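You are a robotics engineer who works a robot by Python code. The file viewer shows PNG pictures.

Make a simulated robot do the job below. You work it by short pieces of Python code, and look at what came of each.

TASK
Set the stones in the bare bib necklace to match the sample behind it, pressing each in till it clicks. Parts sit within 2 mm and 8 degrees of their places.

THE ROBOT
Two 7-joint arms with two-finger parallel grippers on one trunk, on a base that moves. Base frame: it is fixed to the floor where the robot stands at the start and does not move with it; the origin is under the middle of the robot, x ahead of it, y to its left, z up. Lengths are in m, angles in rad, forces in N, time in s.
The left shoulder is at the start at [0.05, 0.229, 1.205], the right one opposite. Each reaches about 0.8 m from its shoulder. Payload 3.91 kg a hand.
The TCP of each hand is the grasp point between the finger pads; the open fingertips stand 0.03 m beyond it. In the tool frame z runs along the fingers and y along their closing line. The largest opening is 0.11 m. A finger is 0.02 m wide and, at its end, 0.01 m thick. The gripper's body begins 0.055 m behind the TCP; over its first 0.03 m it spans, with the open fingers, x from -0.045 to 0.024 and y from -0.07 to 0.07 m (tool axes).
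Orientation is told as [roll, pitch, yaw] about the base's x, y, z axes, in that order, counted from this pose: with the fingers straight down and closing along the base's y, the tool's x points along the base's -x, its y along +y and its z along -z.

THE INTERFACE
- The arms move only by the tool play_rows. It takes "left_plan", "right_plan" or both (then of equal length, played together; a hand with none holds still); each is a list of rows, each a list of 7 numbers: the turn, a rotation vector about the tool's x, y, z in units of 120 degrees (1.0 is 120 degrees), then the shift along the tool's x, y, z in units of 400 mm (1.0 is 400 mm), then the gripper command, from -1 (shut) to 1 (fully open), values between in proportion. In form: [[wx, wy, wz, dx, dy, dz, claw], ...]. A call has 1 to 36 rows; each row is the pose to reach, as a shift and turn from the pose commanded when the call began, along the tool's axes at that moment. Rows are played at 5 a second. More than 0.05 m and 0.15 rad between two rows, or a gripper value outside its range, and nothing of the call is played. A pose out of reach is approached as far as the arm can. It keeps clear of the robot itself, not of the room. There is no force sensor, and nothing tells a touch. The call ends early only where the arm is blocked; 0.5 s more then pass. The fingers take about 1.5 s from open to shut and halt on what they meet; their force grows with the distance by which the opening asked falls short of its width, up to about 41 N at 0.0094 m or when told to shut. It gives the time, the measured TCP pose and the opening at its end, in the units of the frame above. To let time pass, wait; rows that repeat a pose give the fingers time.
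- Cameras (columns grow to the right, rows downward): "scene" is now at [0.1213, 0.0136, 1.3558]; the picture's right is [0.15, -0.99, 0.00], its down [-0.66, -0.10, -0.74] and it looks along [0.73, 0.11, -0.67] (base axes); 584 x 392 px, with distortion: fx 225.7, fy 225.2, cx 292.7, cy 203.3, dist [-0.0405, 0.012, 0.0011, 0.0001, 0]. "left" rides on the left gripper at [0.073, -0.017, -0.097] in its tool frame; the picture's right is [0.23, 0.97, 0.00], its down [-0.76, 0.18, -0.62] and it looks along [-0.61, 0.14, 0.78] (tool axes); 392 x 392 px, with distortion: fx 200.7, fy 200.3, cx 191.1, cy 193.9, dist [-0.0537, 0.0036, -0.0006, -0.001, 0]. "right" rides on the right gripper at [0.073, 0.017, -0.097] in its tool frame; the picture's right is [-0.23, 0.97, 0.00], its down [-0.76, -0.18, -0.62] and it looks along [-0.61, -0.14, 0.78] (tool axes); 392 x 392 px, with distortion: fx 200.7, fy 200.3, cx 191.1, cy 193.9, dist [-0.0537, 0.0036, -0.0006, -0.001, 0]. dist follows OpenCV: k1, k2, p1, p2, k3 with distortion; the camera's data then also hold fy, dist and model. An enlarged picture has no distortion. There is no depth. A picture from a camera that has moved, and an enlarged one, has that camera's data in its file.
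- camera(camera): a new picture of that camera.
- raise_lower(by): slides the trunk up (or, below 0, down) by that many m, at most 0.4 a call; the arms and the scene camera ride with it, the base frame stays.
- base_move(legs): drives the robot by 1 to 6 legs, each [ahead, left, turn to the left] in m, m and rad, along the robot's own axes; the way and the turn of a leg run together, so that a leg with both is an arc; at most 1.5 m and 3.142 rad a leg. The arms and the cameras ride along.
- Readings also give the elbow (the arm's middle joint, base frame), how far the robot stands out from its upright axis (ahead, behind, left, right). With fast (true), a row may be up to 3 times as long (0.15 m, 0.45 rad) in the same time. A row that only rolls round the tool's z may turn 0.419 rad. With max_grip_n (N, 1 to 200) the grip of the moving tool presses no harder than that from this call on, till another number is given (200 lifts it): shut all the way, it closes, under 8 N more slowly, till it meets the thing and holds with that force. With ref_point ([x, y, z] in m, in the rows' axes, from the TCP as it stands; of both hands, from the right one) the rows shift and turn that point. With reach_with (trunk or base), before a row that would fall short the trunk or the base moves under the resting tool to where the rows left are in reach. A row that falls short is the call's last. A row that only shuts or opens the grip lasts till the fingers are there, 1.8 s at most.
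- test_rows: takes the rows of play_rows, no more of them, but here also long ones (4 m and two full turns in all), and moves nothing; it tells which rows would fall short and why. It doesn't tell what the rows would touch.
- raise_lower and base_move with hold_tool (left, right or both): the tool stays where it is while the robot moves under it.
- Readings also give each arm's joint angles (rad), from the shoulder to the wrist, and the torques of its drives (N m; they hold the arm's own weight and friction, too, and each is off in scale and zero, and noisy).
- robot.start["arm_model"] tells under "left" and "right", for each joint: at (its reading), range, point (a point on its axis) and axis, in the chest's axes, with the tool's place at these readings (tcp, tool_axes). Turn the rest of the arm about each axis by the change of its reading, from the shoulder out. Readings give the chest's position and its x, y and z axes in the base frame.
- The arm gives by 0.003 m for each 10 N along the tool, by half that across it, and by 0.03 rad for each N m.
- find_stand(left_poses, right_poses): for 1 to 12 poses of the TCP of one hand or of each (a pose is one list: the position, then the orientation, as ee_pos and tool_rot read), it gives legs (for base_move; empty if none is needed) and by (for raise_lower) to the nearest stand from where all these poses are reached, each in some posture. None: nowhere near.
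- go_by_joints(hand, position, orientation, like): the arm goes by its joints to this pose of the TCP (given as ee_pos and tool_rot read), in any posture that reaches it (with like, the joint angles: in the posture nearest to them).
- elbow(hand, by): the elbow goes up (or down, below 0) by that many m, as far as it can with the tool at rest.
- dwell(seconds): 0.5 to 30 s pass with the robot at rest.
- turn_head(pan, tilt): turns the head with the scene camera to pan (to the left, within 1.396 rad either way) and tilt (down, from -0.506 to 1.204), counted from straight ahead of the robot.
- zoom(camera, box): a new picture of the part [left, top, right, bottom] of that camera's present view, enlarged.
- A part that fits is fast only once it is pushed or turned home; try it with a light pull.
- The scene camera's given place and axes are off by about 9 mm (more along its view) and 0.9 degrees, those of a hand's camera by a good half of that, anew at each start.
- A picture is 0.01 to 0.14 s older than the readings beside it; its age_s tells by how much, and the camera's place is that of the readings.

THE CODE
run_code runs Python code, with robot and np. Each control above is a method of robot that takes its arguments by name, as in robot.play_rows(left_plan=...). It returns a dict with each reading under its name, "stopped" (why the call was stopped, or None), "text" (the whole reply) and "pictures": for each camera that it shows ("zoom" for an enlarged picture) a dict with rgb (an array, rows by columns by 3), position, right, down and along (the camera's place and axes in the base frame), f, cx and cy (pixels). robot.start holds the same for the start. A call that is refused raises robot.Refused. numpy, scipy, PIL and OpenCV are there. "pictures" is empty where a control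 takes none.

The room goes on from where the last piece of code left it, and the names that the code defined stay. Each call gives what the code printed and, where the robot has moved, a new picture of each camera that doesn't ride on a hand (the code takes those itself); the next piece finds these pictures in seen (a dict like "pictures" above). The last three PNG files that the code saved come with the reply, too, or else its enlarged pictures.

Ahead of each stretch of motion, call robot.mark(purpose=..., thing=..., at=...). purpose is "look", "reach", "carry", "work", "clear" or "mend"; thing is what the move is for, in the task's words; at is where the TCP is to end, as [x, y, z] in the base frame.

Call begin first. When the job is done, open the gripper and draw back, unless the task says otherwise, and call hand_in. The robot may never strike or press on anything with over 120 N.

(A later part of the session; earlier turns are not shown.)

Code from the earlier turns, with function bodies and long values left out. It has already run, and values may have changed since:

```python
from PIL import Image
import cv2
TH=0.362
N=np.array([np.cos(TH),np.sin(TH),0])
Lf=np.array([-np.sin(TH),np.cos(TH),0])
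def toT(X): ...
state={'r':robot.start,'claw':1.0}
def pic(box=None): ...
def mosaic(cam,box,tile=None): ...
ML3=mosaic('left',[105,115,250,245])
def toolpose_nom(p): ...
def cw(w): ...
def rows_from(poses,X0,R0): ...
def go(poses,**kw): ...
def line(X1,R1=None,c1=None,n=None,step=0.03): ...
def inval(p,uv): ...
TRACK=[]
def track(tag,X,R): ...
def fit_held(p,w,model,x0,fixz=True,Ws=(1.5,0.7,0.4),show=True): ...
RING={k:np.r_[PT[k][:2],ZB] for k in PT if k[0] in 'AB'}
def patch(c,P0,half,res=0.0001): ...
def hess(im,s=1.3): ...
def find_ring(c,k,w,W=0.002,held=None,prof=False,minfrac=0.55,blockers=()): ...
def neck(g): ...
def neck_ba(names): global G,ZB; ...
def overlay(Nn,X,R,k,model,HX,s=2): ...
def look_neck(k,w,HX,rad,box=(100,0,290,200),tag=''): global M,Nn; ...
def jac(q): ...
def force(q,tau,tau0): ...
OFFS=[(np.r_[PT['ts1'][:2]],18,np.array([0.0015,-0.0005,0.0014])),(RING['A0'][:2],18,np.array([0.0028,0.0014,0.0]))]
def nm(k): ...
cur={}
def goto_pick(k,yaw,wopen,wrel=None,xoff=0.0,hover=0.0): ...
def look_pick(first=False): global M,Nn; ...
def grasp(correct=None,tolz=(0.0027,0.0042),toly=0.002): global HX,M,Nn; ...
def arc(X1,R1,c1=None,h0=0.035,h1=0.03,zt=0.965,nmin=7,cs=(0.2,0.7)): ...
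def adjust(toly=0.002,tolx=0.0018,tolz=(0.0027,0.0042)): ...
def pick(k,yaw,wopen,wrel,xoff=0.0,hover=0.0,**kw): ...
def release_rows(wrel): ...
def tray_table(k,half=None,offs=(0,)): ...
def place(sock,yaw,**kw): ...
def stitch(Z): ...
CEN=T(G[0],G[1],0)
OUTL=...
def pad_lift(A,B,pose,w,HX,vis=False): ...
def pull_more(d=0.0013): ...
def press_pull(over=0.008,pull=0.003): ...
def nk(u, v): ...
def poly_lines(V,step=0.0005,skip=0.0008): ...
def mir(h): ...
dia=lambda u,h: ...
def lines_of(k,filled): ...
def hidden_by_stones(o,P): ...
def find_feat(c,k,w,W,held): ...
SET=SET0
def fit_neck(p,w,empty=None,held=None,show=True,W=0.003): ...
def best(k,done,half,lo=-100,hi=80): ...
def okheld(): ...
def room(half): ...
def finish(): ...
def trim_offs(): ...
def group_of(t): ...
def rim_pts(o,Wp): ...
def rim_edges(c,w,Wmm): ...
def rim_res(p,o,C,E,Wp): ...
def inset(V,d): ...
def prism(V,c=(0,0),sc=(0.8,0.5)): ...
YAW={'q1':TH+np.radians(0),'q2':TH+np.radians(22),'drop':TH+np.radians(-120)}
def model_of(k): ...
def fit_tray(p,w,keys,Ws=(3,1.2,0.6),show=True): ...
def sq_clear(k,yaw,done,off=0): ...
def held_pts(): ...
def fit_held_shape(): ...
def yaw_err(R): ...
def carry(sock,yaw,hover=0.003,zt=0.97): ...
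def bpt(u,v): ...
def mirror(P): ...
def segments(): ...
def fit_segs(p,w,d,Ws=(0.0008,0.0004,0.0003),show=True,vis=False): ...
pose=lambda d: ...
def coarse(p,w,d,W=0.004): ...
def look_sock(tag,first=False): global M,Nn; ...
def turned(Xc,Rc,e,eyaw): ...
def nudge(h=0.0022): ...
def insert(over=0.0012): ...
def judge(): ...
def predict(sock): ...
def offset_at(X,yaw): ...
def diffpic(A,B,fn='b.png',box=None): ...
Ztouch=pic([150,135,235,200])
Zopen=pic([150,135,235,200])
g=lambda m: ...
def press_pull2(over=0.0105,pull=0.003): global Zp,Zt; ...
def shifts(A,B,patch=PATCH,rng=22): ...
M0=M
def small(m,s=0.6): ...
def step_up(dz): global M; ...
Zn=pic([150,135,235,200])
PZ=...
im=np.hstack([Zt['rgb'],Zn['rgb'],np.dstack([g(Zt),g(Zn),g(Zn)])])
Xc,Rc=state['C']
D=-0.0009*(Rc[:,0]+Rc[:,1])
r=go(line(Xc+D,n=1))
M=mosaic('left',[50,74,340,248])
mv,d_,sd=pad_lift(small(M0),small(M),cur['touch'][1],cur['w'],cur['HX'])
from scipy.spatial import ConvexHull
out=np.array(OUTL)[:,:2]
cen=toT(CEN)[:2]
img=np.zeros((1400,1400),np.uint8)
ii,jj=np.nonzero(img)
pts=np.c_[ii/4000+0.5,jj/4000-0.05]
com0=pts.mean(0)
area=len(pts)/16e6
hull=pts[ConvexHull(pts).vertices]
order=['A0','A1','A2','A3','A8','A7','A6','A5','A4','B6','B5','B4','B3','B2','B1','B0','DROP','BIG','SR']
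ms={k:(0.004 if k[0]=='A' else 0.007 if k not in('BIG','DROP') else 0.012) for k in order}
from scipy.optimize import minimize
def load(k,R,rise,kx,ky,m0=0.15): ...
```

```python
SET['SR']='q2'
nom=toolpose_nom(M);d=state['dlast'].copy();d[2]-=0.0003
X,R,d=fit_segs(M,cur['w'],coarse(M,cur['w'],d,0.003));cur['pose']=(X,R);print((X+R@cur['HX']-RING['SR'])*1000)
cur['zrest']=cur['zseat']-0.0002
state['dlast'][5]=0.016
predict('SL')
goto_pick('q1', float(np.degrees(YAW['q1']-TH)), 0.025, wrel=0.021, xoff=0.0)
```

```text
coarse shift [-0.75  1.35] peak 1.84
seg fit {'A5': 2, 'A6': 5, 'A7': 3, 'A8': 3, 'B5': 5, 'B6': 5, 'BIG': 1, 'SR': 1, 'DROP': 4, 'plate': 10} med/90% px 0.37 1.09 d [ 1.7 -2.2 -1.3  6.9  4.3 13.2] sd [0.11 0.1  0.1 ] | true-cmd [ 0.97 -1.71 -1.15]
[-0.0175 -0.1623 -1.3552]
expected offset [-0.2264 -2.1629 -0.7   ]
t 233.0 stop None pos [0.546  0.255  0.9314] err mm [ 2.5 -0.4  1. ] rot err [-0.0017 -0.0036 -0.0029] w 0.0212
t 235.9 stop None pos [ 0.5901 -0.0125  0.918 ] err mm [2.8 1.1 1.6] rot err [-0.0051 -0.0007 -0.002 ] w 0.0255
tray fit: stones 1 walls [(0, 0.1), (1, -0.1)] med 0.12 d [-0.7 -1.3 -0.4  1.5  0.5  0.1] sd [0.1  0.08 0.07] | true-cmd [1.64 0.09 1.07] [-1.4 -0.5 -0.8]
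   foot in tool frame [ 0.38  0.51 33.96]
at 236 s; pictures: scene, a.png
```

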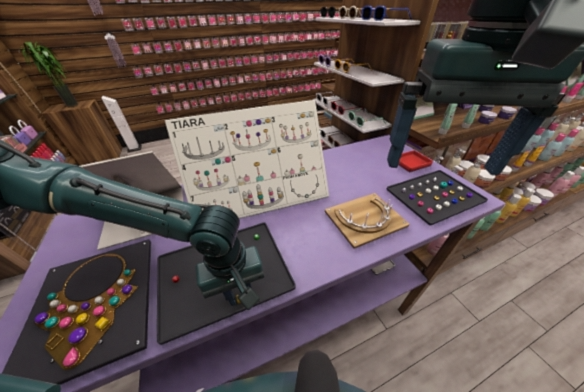

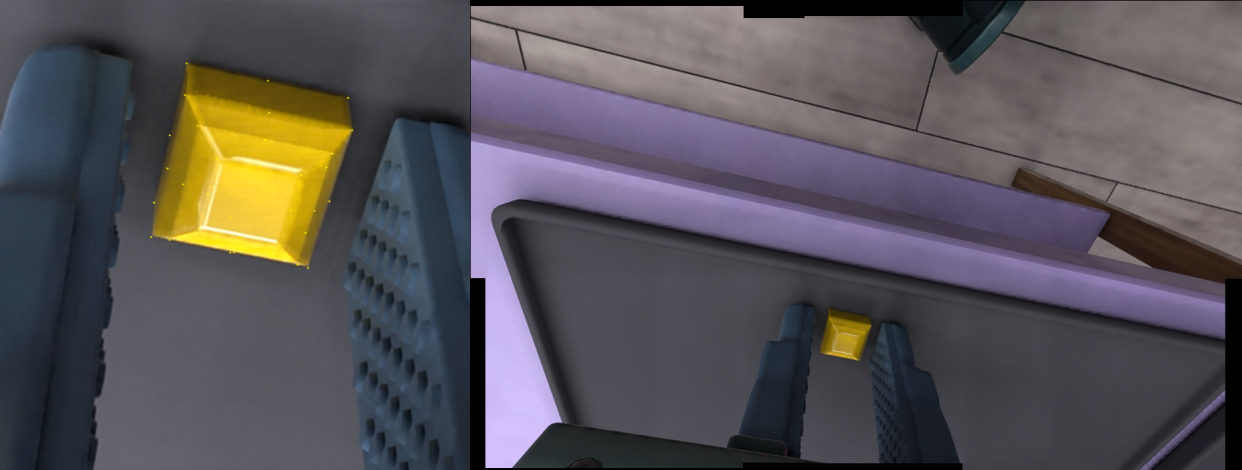

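```python
f_open=cur['foot'].copy();pose_open=cur['pose']
robot.mark(purpose='reach',thing=cur['name'],at=cur['pose'][0].tolist())
r=go([(*state['C'],-1)]);cur['w']=r['left_grip_width']
cur['foot']=f_open-[0,0,0.0001];track('closedq1',*cur['pose'])
fit_held_shape();print(cur['w'],okheld())
```

```text
t 236.7 stop None pos [ 0.5902 -0.0124  0.918 ] err mm [2.9 1.2 1.6] rot err [-0.0051 -0.0007 -0.002 ] w 0.0153
held [ 0.48  0.   33.86] turned by 0.16 deg; axis in tool 179.79 n 88 med px 0.35
0.0153 True
at 237 s; pictures: scene, g.png
```

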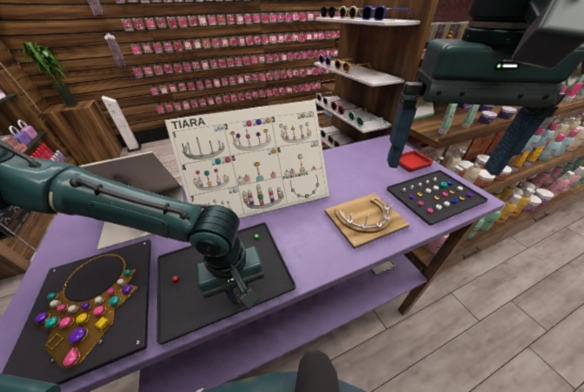

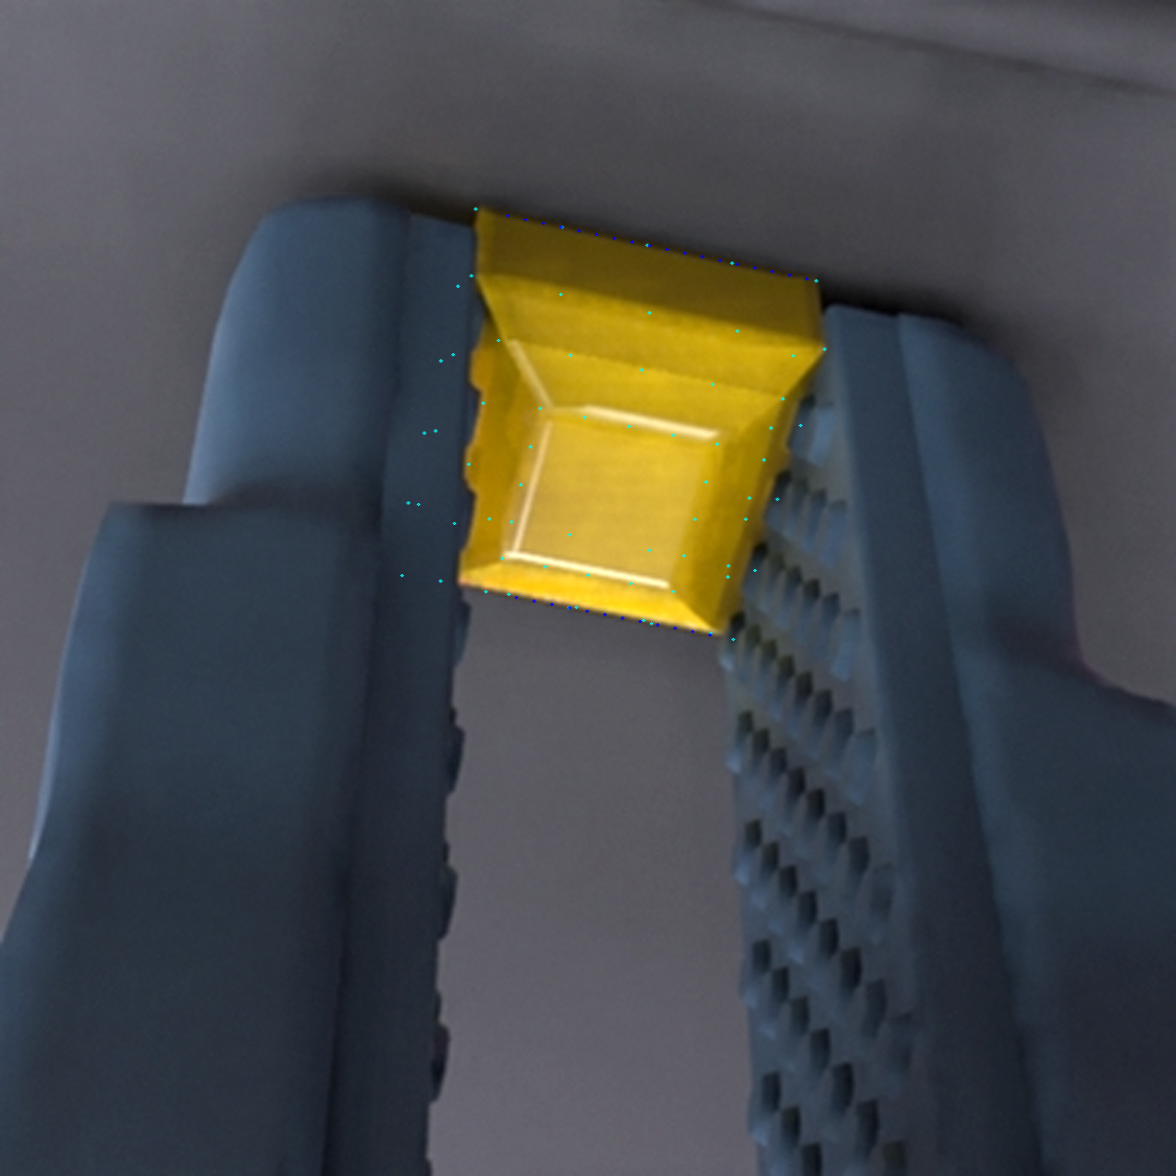

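```python
OFFS[:]=[x for x in OFFS if x[0]@Lf[:2]<-0.03]+[(RING['SL'][:2],0,np.array([0.0012,-0.0019,-0.0007]))]
print(state['dneck']*1000)
carry('SL',-45,hover=0.004)
```

```text
[ 0.519  -2.6825 -1.      0.      0.     16.    ]
t 240.2 stop None pos [0.5167 0.3317 0.935 ] err mm [ 1.4  1.7 -1.2] rot err [-0.0031 -0.0041  0.0016] w 0.0153
   coarse shift [ 1.5 -0.9] peak 1.94
seg fit {'A0': 5, 'A1': 4, 'A4': 3, 'B0': 5, 'B1': 1, 'B2': 1, 'B4': 1, 'BIG': 3, 'SL': 1, 'SR': 3, 'DROP': 5, 'plate': 2} med/90% px 0.32 0.65 d [-1.1 -2.  -1.   1.4 -2.2 14.5] sd [0.07 0.1  0.11] | true-cmd [ 0.47 -0.09 -2.4 ]
   foot - socket [-0.52  1.78  2.3 ] turn off by -0.0 force [0. 0. 0.]
at 240 s; pictures: scene, a.png
```

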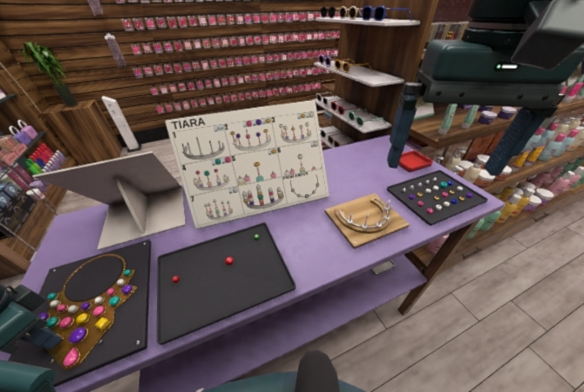

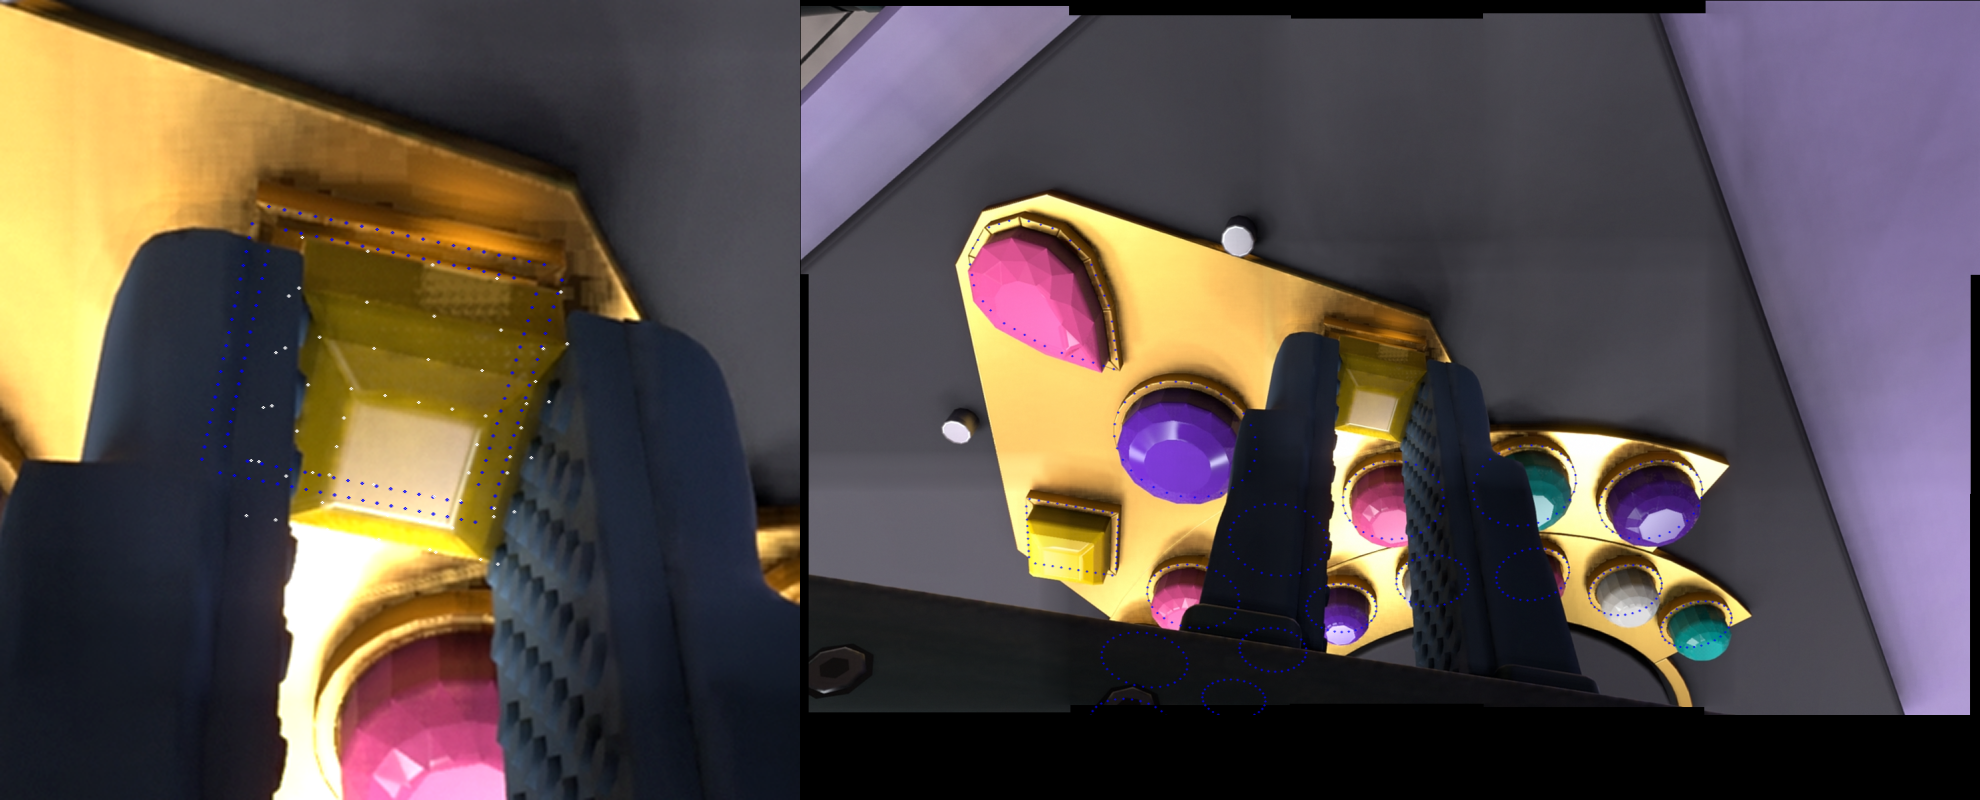

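```python
nudge(h=0.0018)
if np.linalg.norm(cur['e'][:2])<0.0012:
    insert(over=0.0008)
Mt=M
Image.fromarray(M['rgb']).save('b.png')
```

```text
t 240.9 stop None pos [0.518  0.329  0.9349] err mm [ 2.1  0.8 -0.8] rot err [-0.0039 -0.0059  0.0016] w 0.0153
   coarse shift [-0.15 -0.3 ] peak 1.63
seg fit {'A0': 5, 'A1': 5, 'A4': 3, 'B0': 5, 'B1': 2, 'B2': 2, 'B4': 1, 'BIG': 3, 'SL': 1, 'SR': 3, 'DROP': 5, 'plate': 2} med/90% px 0.33 0.67 d [-1.1 -1.3 -1.2  0.2 -1.9 14.4] sd [0.07 0.1  0.1 ] | true-cmd [ 0.72 -0.04 -2.05]
   foot - socket [0.31 0.02 2.15] turn off by 0.01 force [ 0.3  0.  -0.4]
t 241.8 stop None pos [0.517  0.3297 0.9307] err mm [1.5 1.5 0.8] rot err [ 0.0001 -0.0045  0.0016] w 0.0153
   coarse shift [0.   0.15] peak 1.66
seg fit {'A0': 5, 'A1': 5, 'A4': 2, 'B0': 5, 'B1': 2, 'B2': 2, 'BIG': 3, 'SR': 3, 'DROP': 5, 'plate': 3} med/90% px 0.38 0.81 d [-1.1 -1.5 -0.8  0.  -1.8 14.2] sd [0.07 0.09 0.1 ] | true-cmd [ 0.52 -0.11  0.22]
   foot - socket [-0.29  0.   -1.48] turn off by -0.04 force [ 0.  -1.  -2.8]
at 242 s; pictures: scene, a.png, b.png
```

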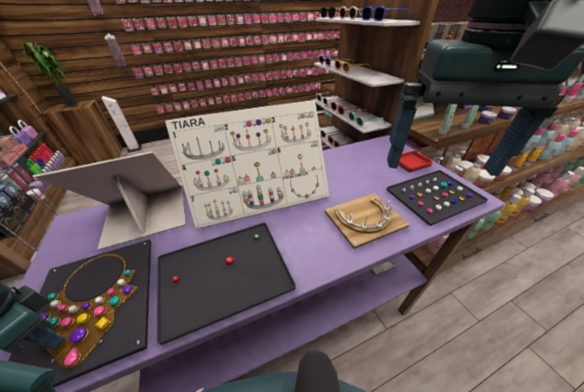

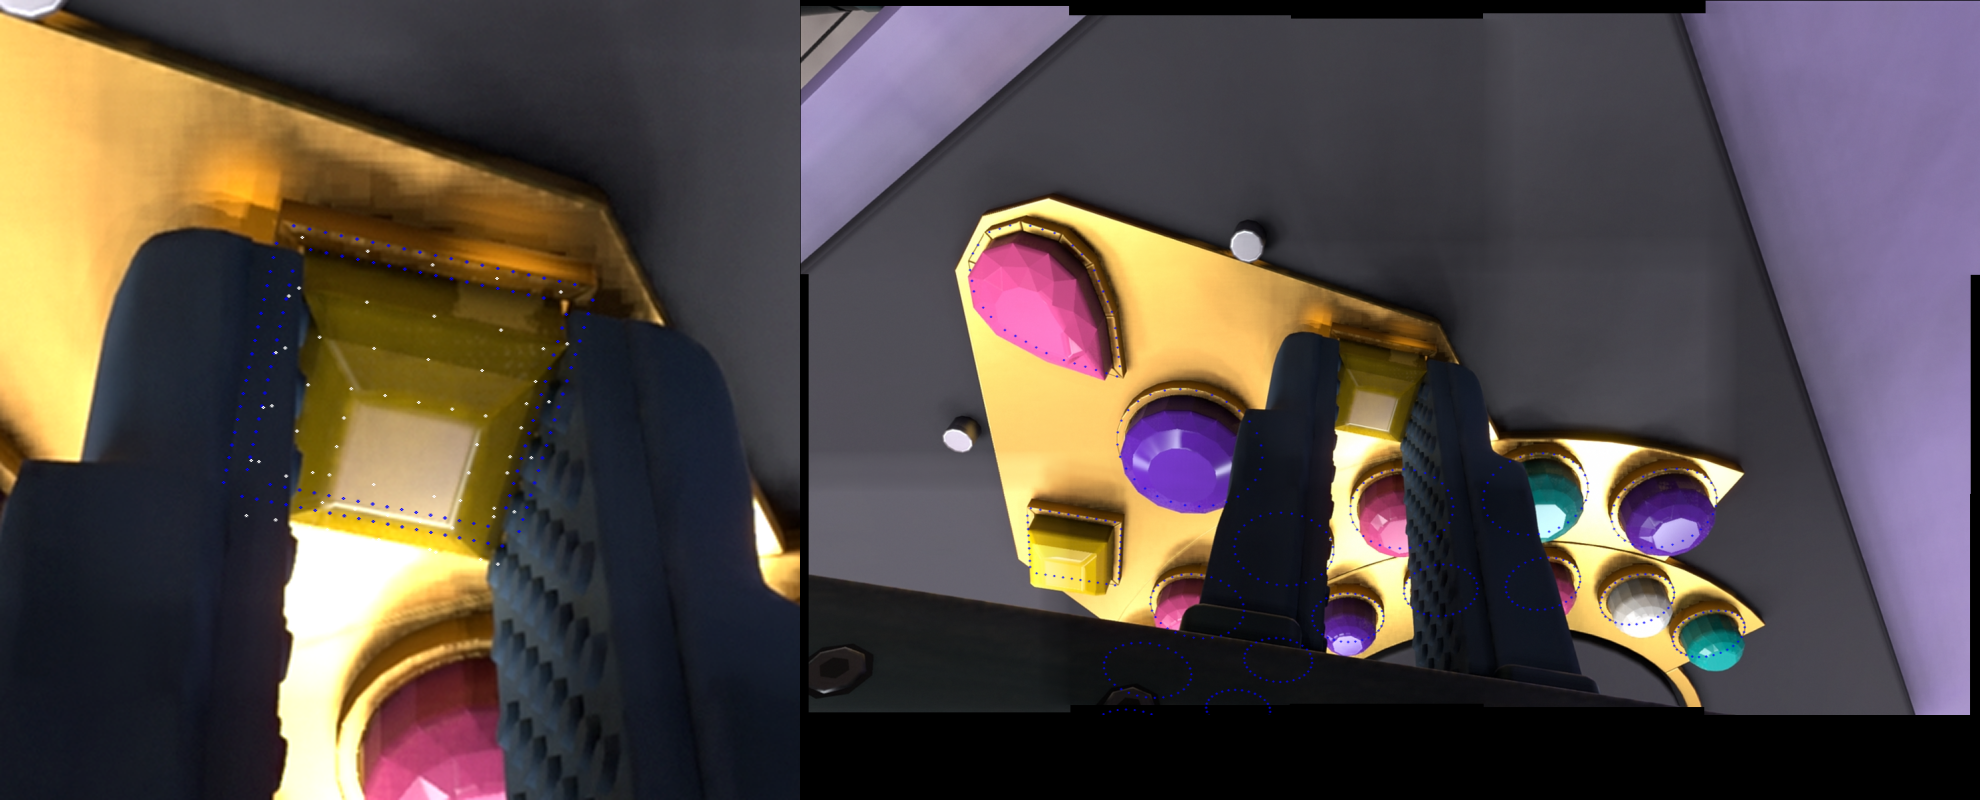

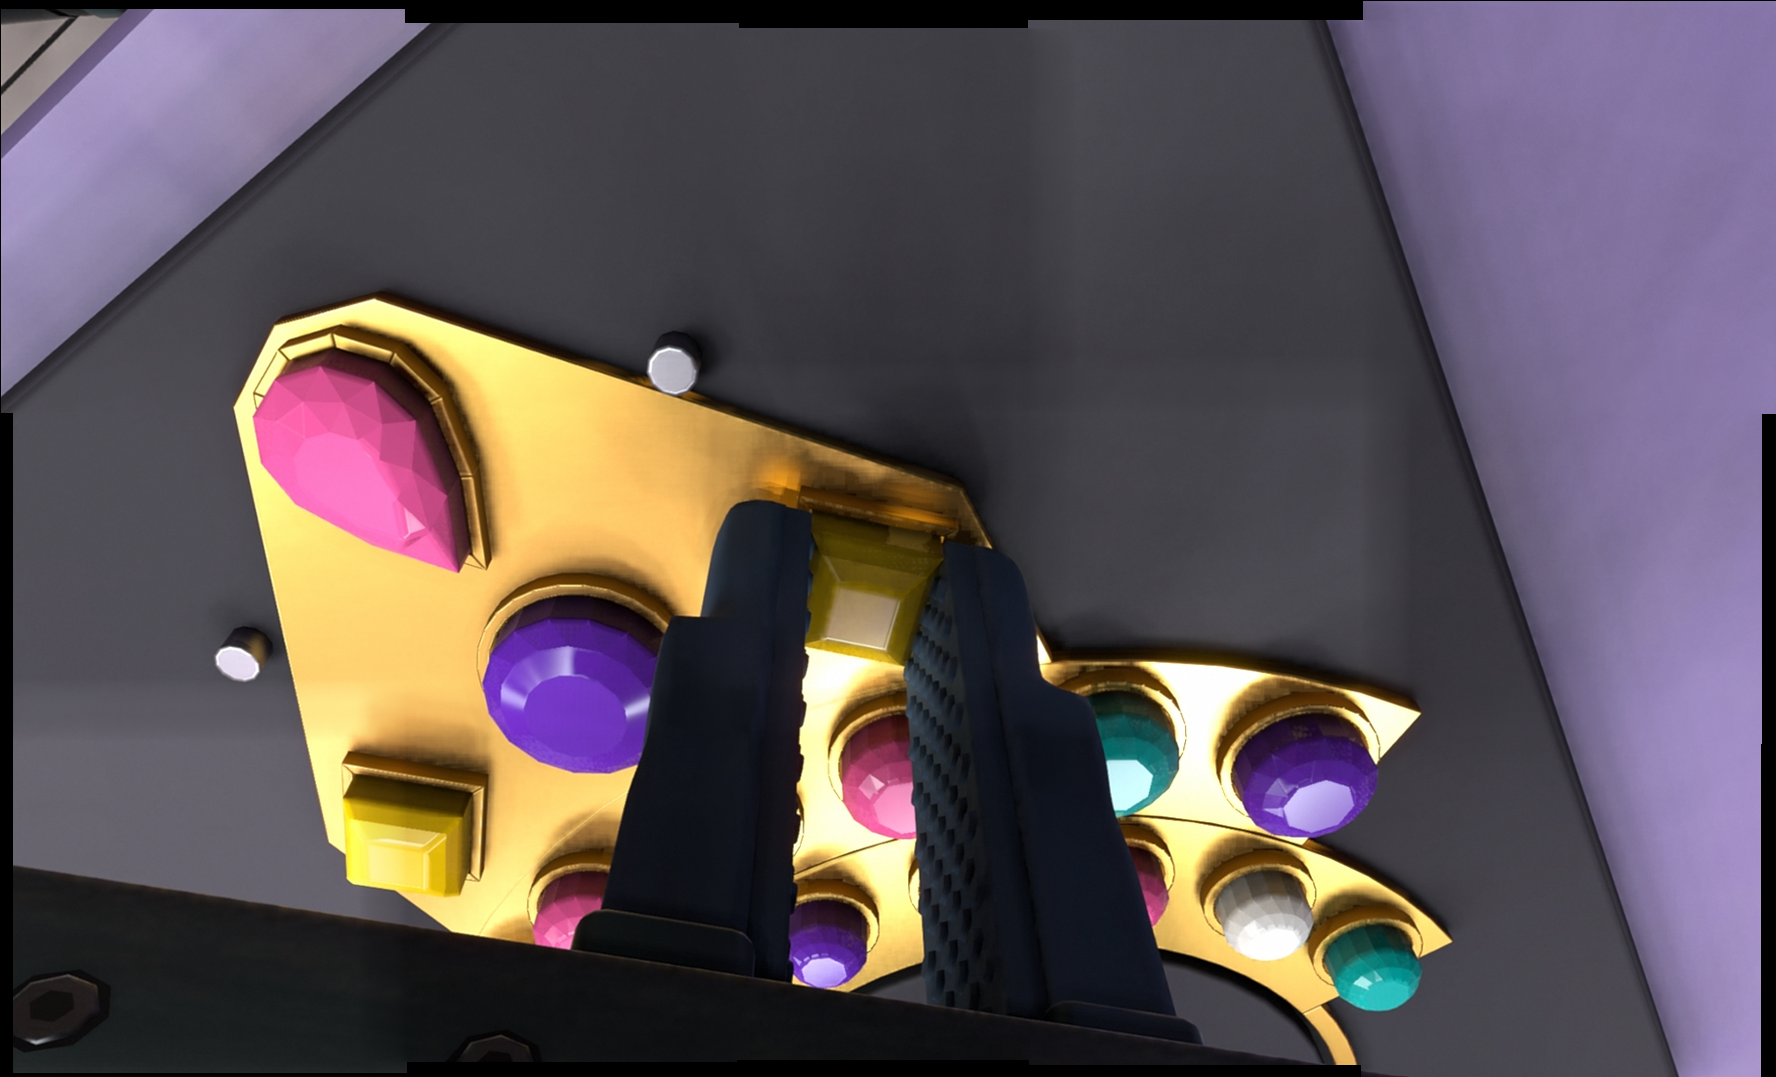

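```python
PL={'stone':(825,570,925,660),'bezel':(795,478,965,530),'corner':(900,450,995,530),'pin':(640,325,710,400),'pin2':(210,620,275,690),'drop':(250,320,490,570),'BIG':(480,570,650,770),'B0':(1220,690,1400,840),'A0':(1310,900,1440,1015)}
Xc,Rc=state['C'];zc=cur['zseat'];print(zc);cur['touch']=(M,cur['pose'],cur['e'].copy());M0=M
robot.mark(purpose='work',thing='press the '+cur['name']+' till it clicks, then a light pull',at=(cur['pose'][0]+[0,0,0.0005]).tolist())
r=go([(np.r_[Xc[:2],z],Rc,-1) for z in (zc-0.005,zc-0.008,zc-0.008,zc-0.004,zc-0.0005,zc+0.0008)])
def check_pull(r):
    global M
    M=mosaic('left',[50,74,340,248]);s=shifts(M0,M,PL)
    mv,d_,sd=pad_lift(small(M0),small(M),cur['touch'][1],cur['w'],cur['HX'])
    print(s,'\n   rise',(mv*1000).round(2),'force',force(r['left_joint angles'],r['left_joint torques'],cur['tau0']).round(1));diffpic(M0,M);return s,mv
s,mv=check_pull(r)
```

```text
0.9306519536274603
t 243.1 stop None pos [0.517  0.3292 0.9307] err mm [ 1.5  1.  -0.8] rot err [ 0.0001 -0.0045  0.0016] w 0.0153
{'stone': (0.0, 0.1), 'bezel': (-0.3, 0.2), 'corner': (-0.2, 0.2), 'pin': (3.5, -0.2), 'pin2': (2.9, -0.9), 'drop': (-0.5, 1.2), 'BIG': (-0.2, 0.6), 'B0': (0.3, -0.8), 'A0': (0.6, -0.9)} 
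   rise [ 0.03 -0.45  0.01] force [-0.3 -0.7  1.6]
at 243 s; pictures: scene, b.png
```

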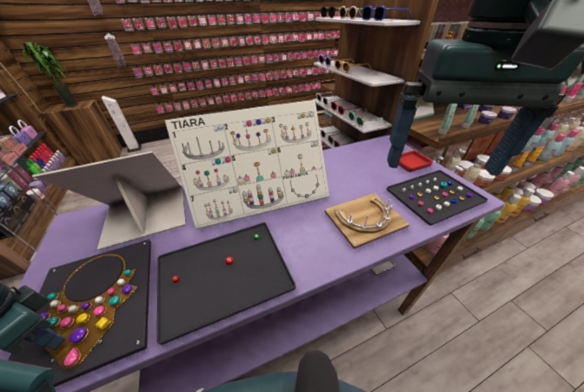

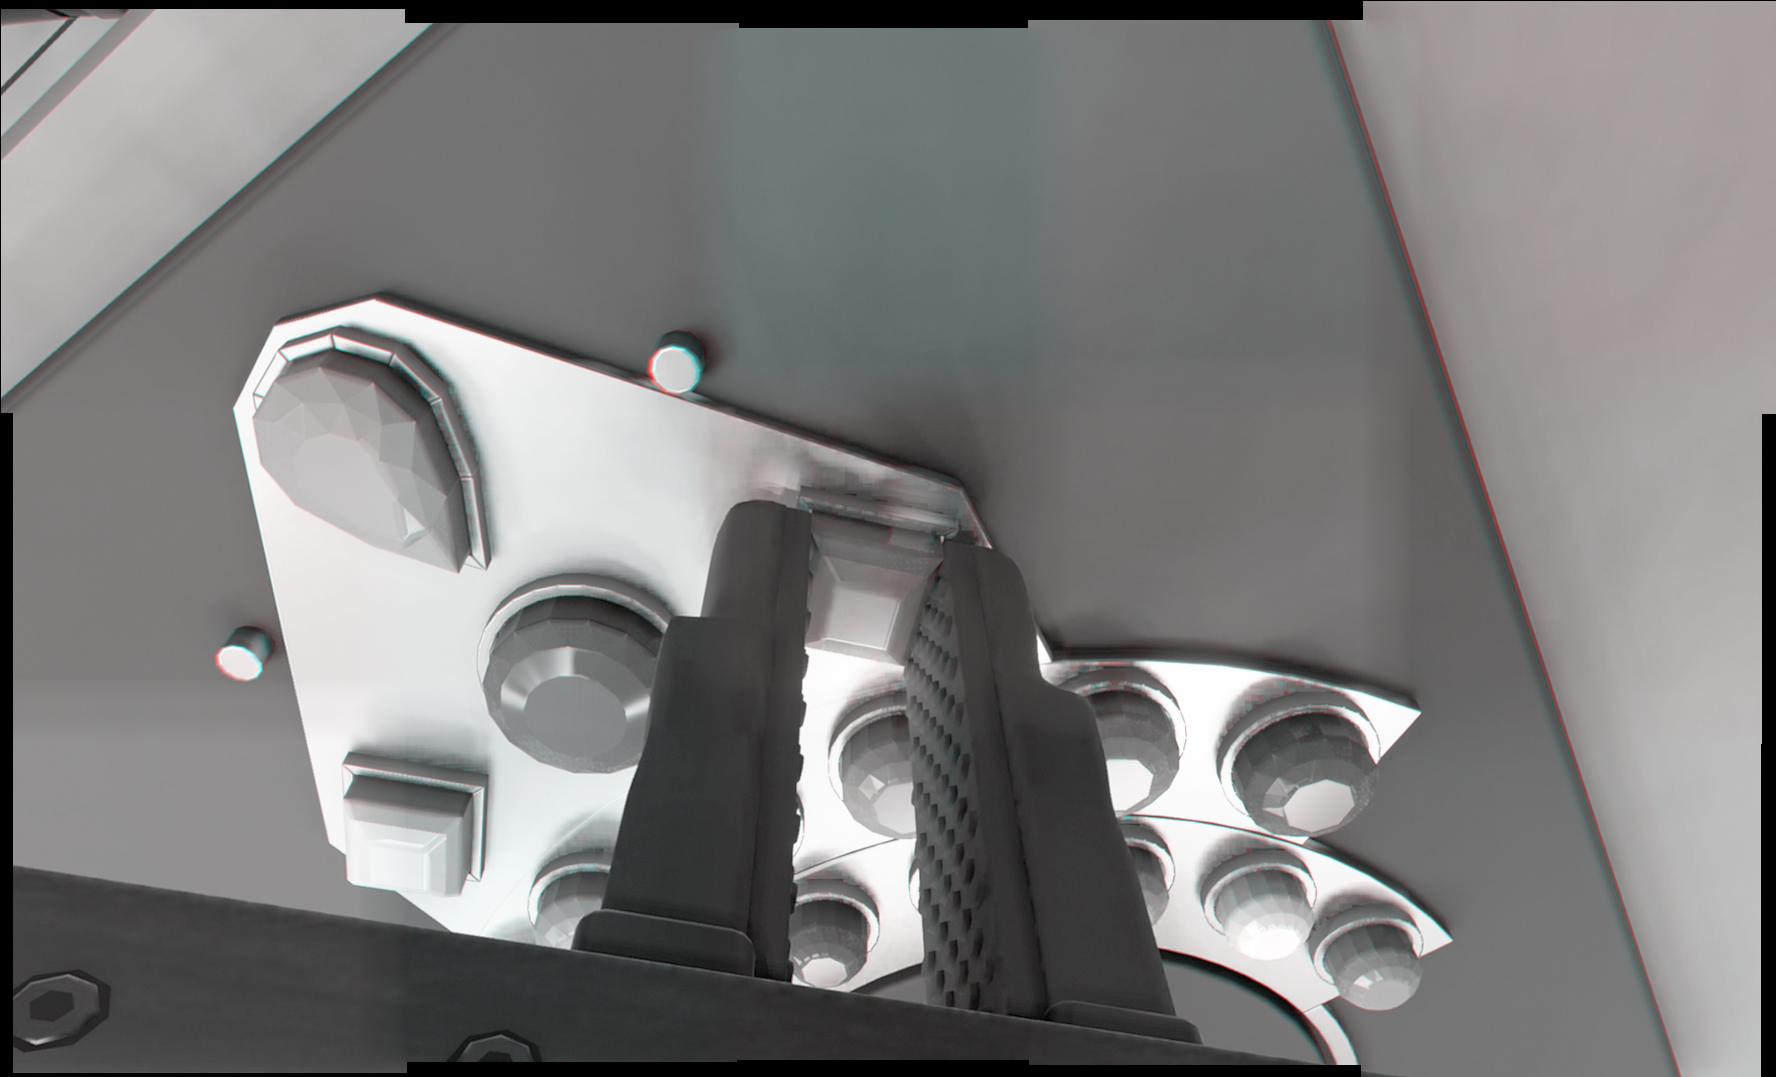

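```python
robot.mark(purpose='work',thing='light pull on the '+cur['name'],at=(cur['pose'][0]+[0,0,0.0005]).tolist())
for i in range(3):
    r=go(line(state['C'][0]+[0,0,0.0007],n=1));s,mv=check_pull(r)
    if mv[2]>0.00035 or abs(s['bezel'][1])>1.0: break
```

```text
t 243.5 stop None pos [0.5178 0.3291 0.9324] err mm [2.3 0.9 0.2] rot err [-0.0026 -0.0032  0.0016] w 0.0153
{'stone': (0.0, 0.1), 'bezel': (-0.3, 0.2), 'corner': (-0.1, 0.0), 'pin': (6.2, -2.0), 'pin2': (6.0, -2.6), 'drop': (-0.3, 1.2), 'BIG': (0.1, 0.4), 'B0': (0.4, -0.6), 'A0': (0.8, -0.9)} 
   rise [-0.   -0.7   0.37] force [-0.9  0.5  2.5]
at 243 s; pictures: scene, b.png
```

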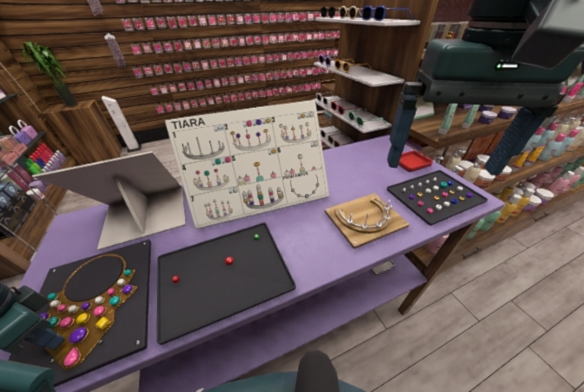

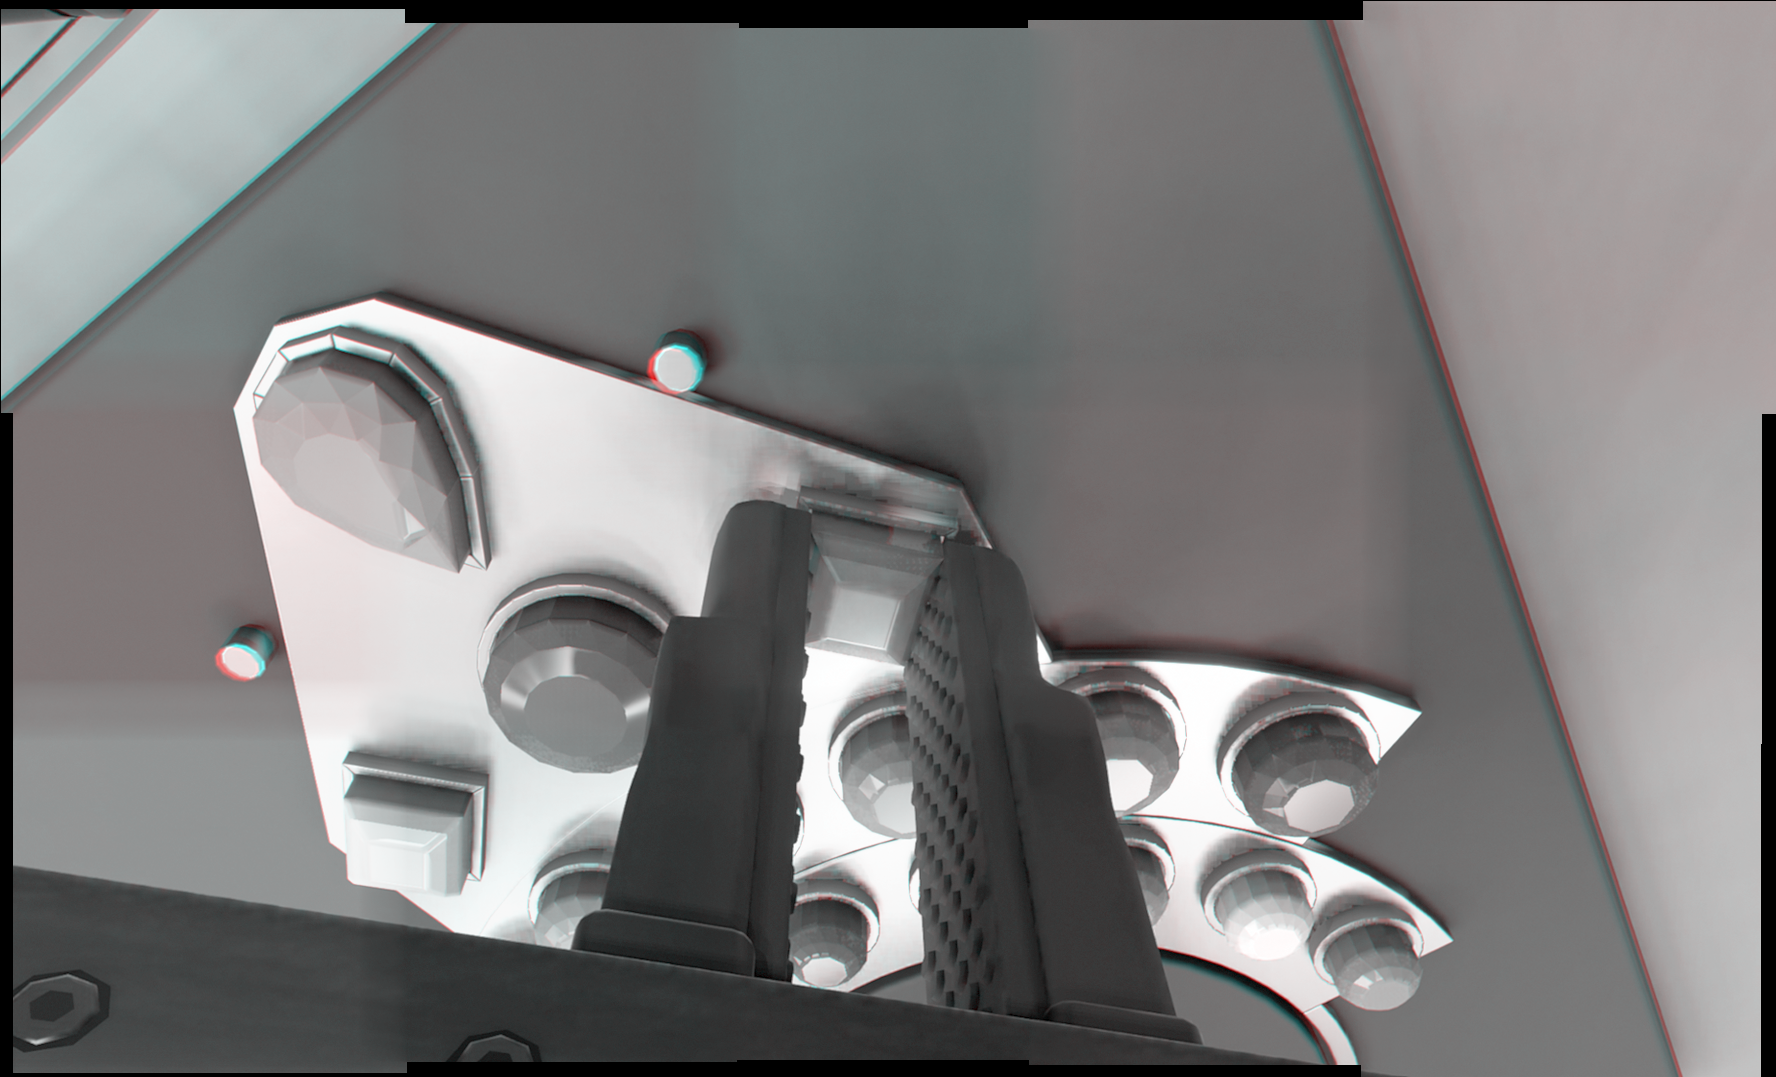

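```python
SET['SL']='q1';cur['zrest']=zc-0.0002
Xc,Rc=state['C'];Xr=np.r_[Xc[:2],cur['zrest']]
back=-0.05*N+0.02*Lf
P=release_rows(0.021)+[(Xr+[0,0,0.015],Rc,cw(0.021)),(Xr+[0,0,0.045],Rc,cw(0.025)),(Xr+[0,0,0.08]+0.15*back,Rc,cw(0.04)),(Xr+[0,0,0.11]+0.45*back,Rc,cw(0.055)),(Xr+[0,0,0.13]+0.8*back,Rc,cw(0.07)),(Xr+[0,0,0.14]+back,Rc,cw(0.08))]
t=robot.test_rows(left_plan=rows_from(P,*state['C']))['text'];print(t)
if 'every row is in reach' in t:
    robot.mark(purpose='clear',thing='the finished necklace',at=P[-1][0].tolist())
    go(P)
    z=robot.zoom(camera='scene',box=[10,235,165,390])['pictures']['zoom']
    Image.fromarray(z['rgb']).resize((z['rgb'].shape[1]*2,z['rgb'].shape[0]*2),Image.BICUBIC).save('s.png')
    h=robot.camera(camera='left')['pictures']['left'];Image.fromarray(h['rgb']).resize((784,784),Image.BICUBIC).save('h.png')
```

```text
every row is in reach
t 245.7 stop None pos [0.4619 0.3285 1.0712] err mm [ 0.2 -0.7  0.7] rot err [-0.0066 -0.0046  0.0026] w 0.0801
at 246 s; pictures: scene, s.png, h.png
```

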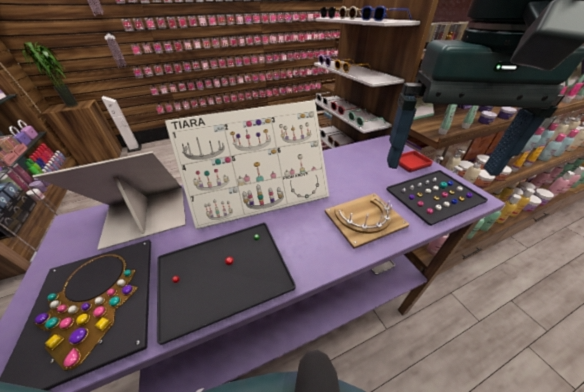

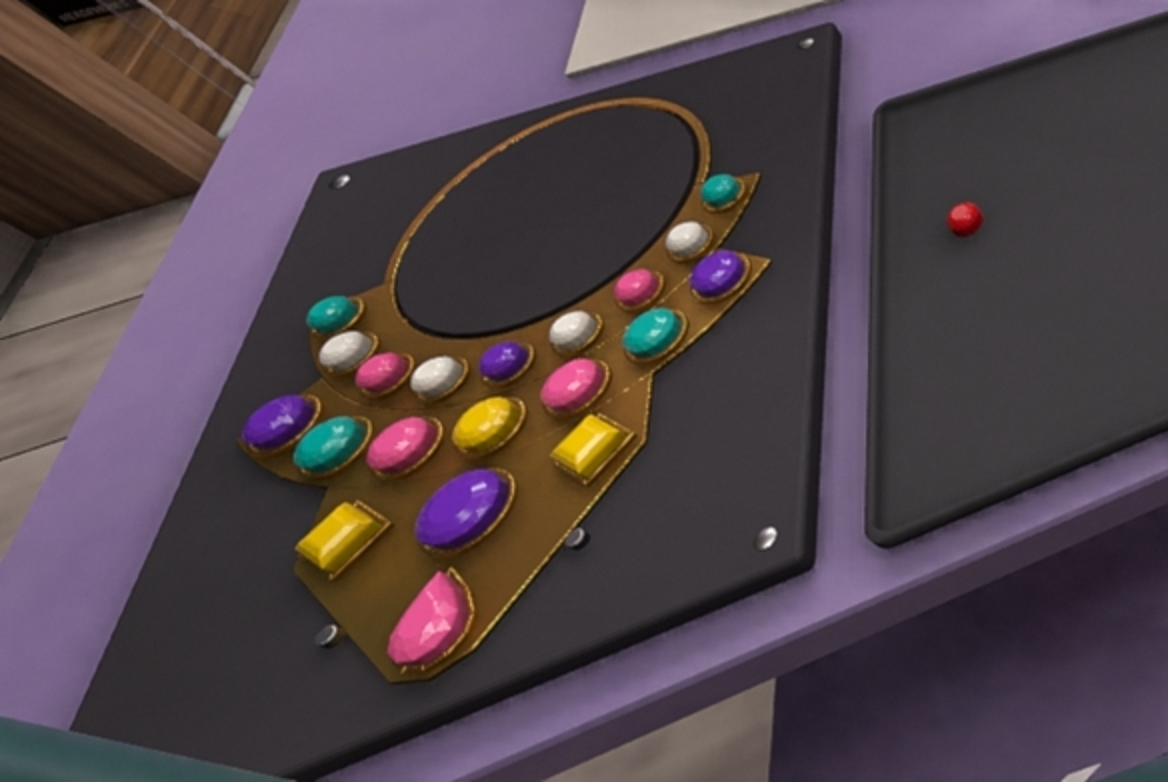

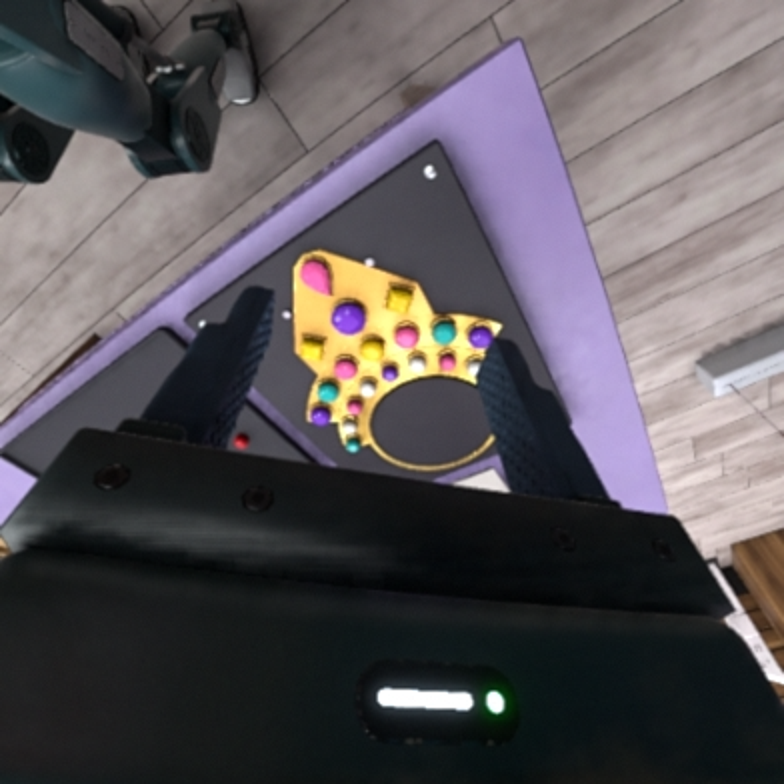

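```python
Mf=mosaic('left',[140,115,260,240])
Image.fromarray(cv2.resize(Mf['rgb'],None,fx=1.4,fy=1.4,interpolation=cv2.INTER_CUBIC)).save('h.png')
ims=[]
for n_ in ('ML1','ML2','ML3'):
    m=globals()[n_];print(n_,m['rgb'].shape,m['position']);ims.append(cv2.resize(m['rgb'],(int(660*m['rgb'].shape[1]/m['rgb'].shape[0]),660),interpolation=cv2.INTER_AREA))
Image.fromarray(np.hstack(ims)).save('s.png')
```

```text
ML1 (1352, 1449, 3) [0.5104 0.4109 1.3193]
ML2 (1295, 1654, 3) [0.8198 0.2002 1.3207]
ML3 (798, 889, 3) [0.9357 0.4089 1.2652]
at 246 s; pictures: h.png
```

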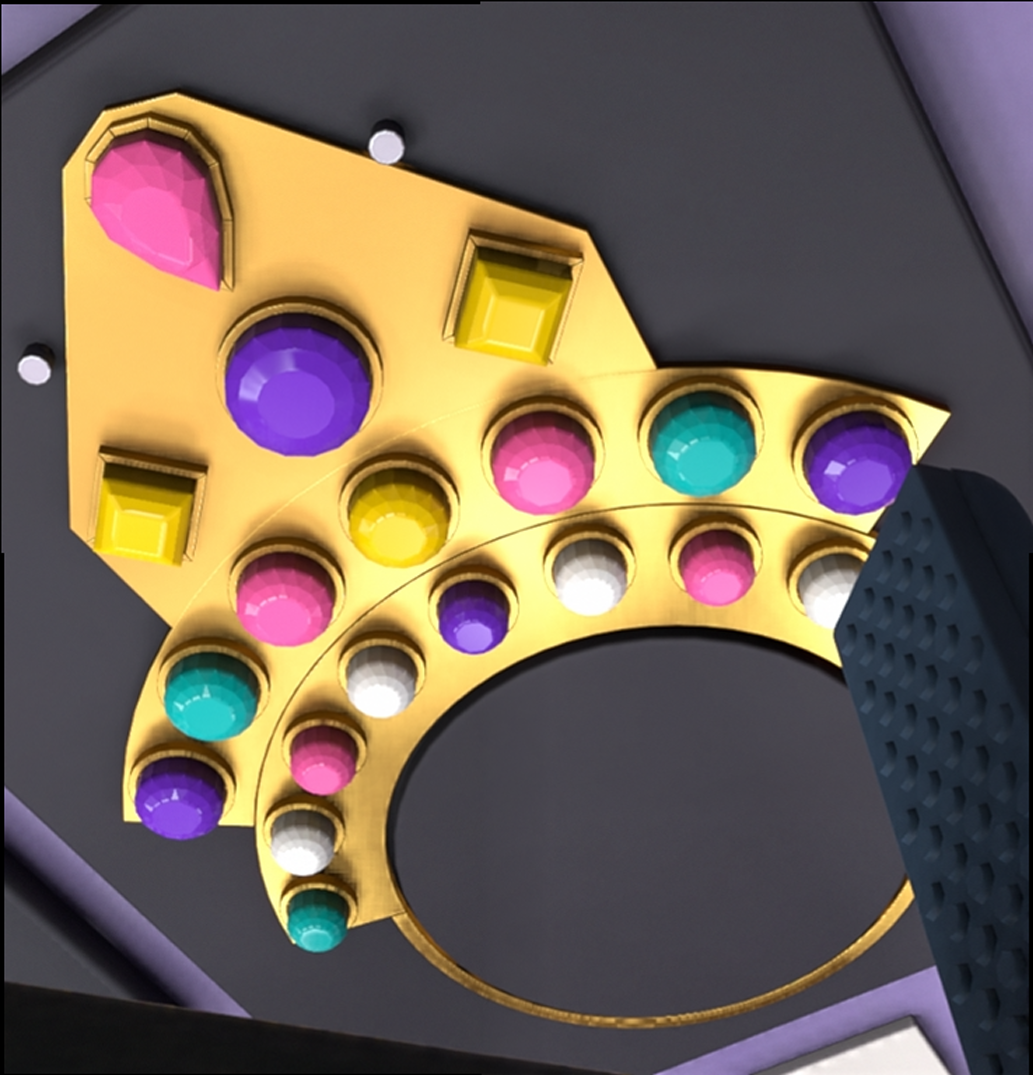

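```python
Image.fromarray(ML3['rgb']).save('sample.png')
```

```text
at 246 s; pictures: sample.png
```

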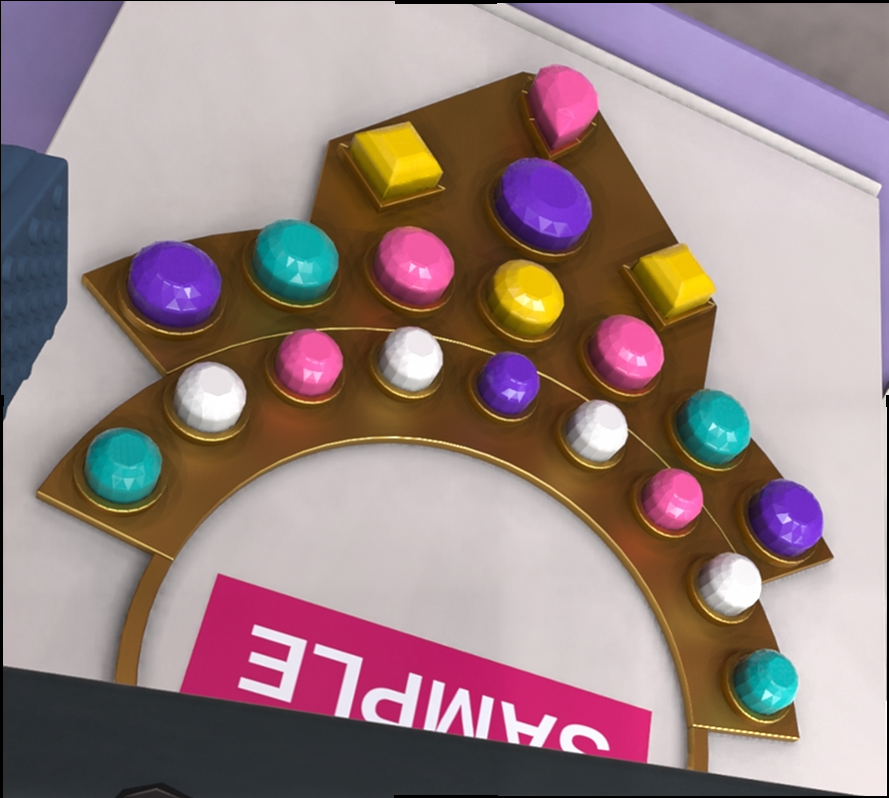

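Request:
hand_in()

```text
Handed in.
```

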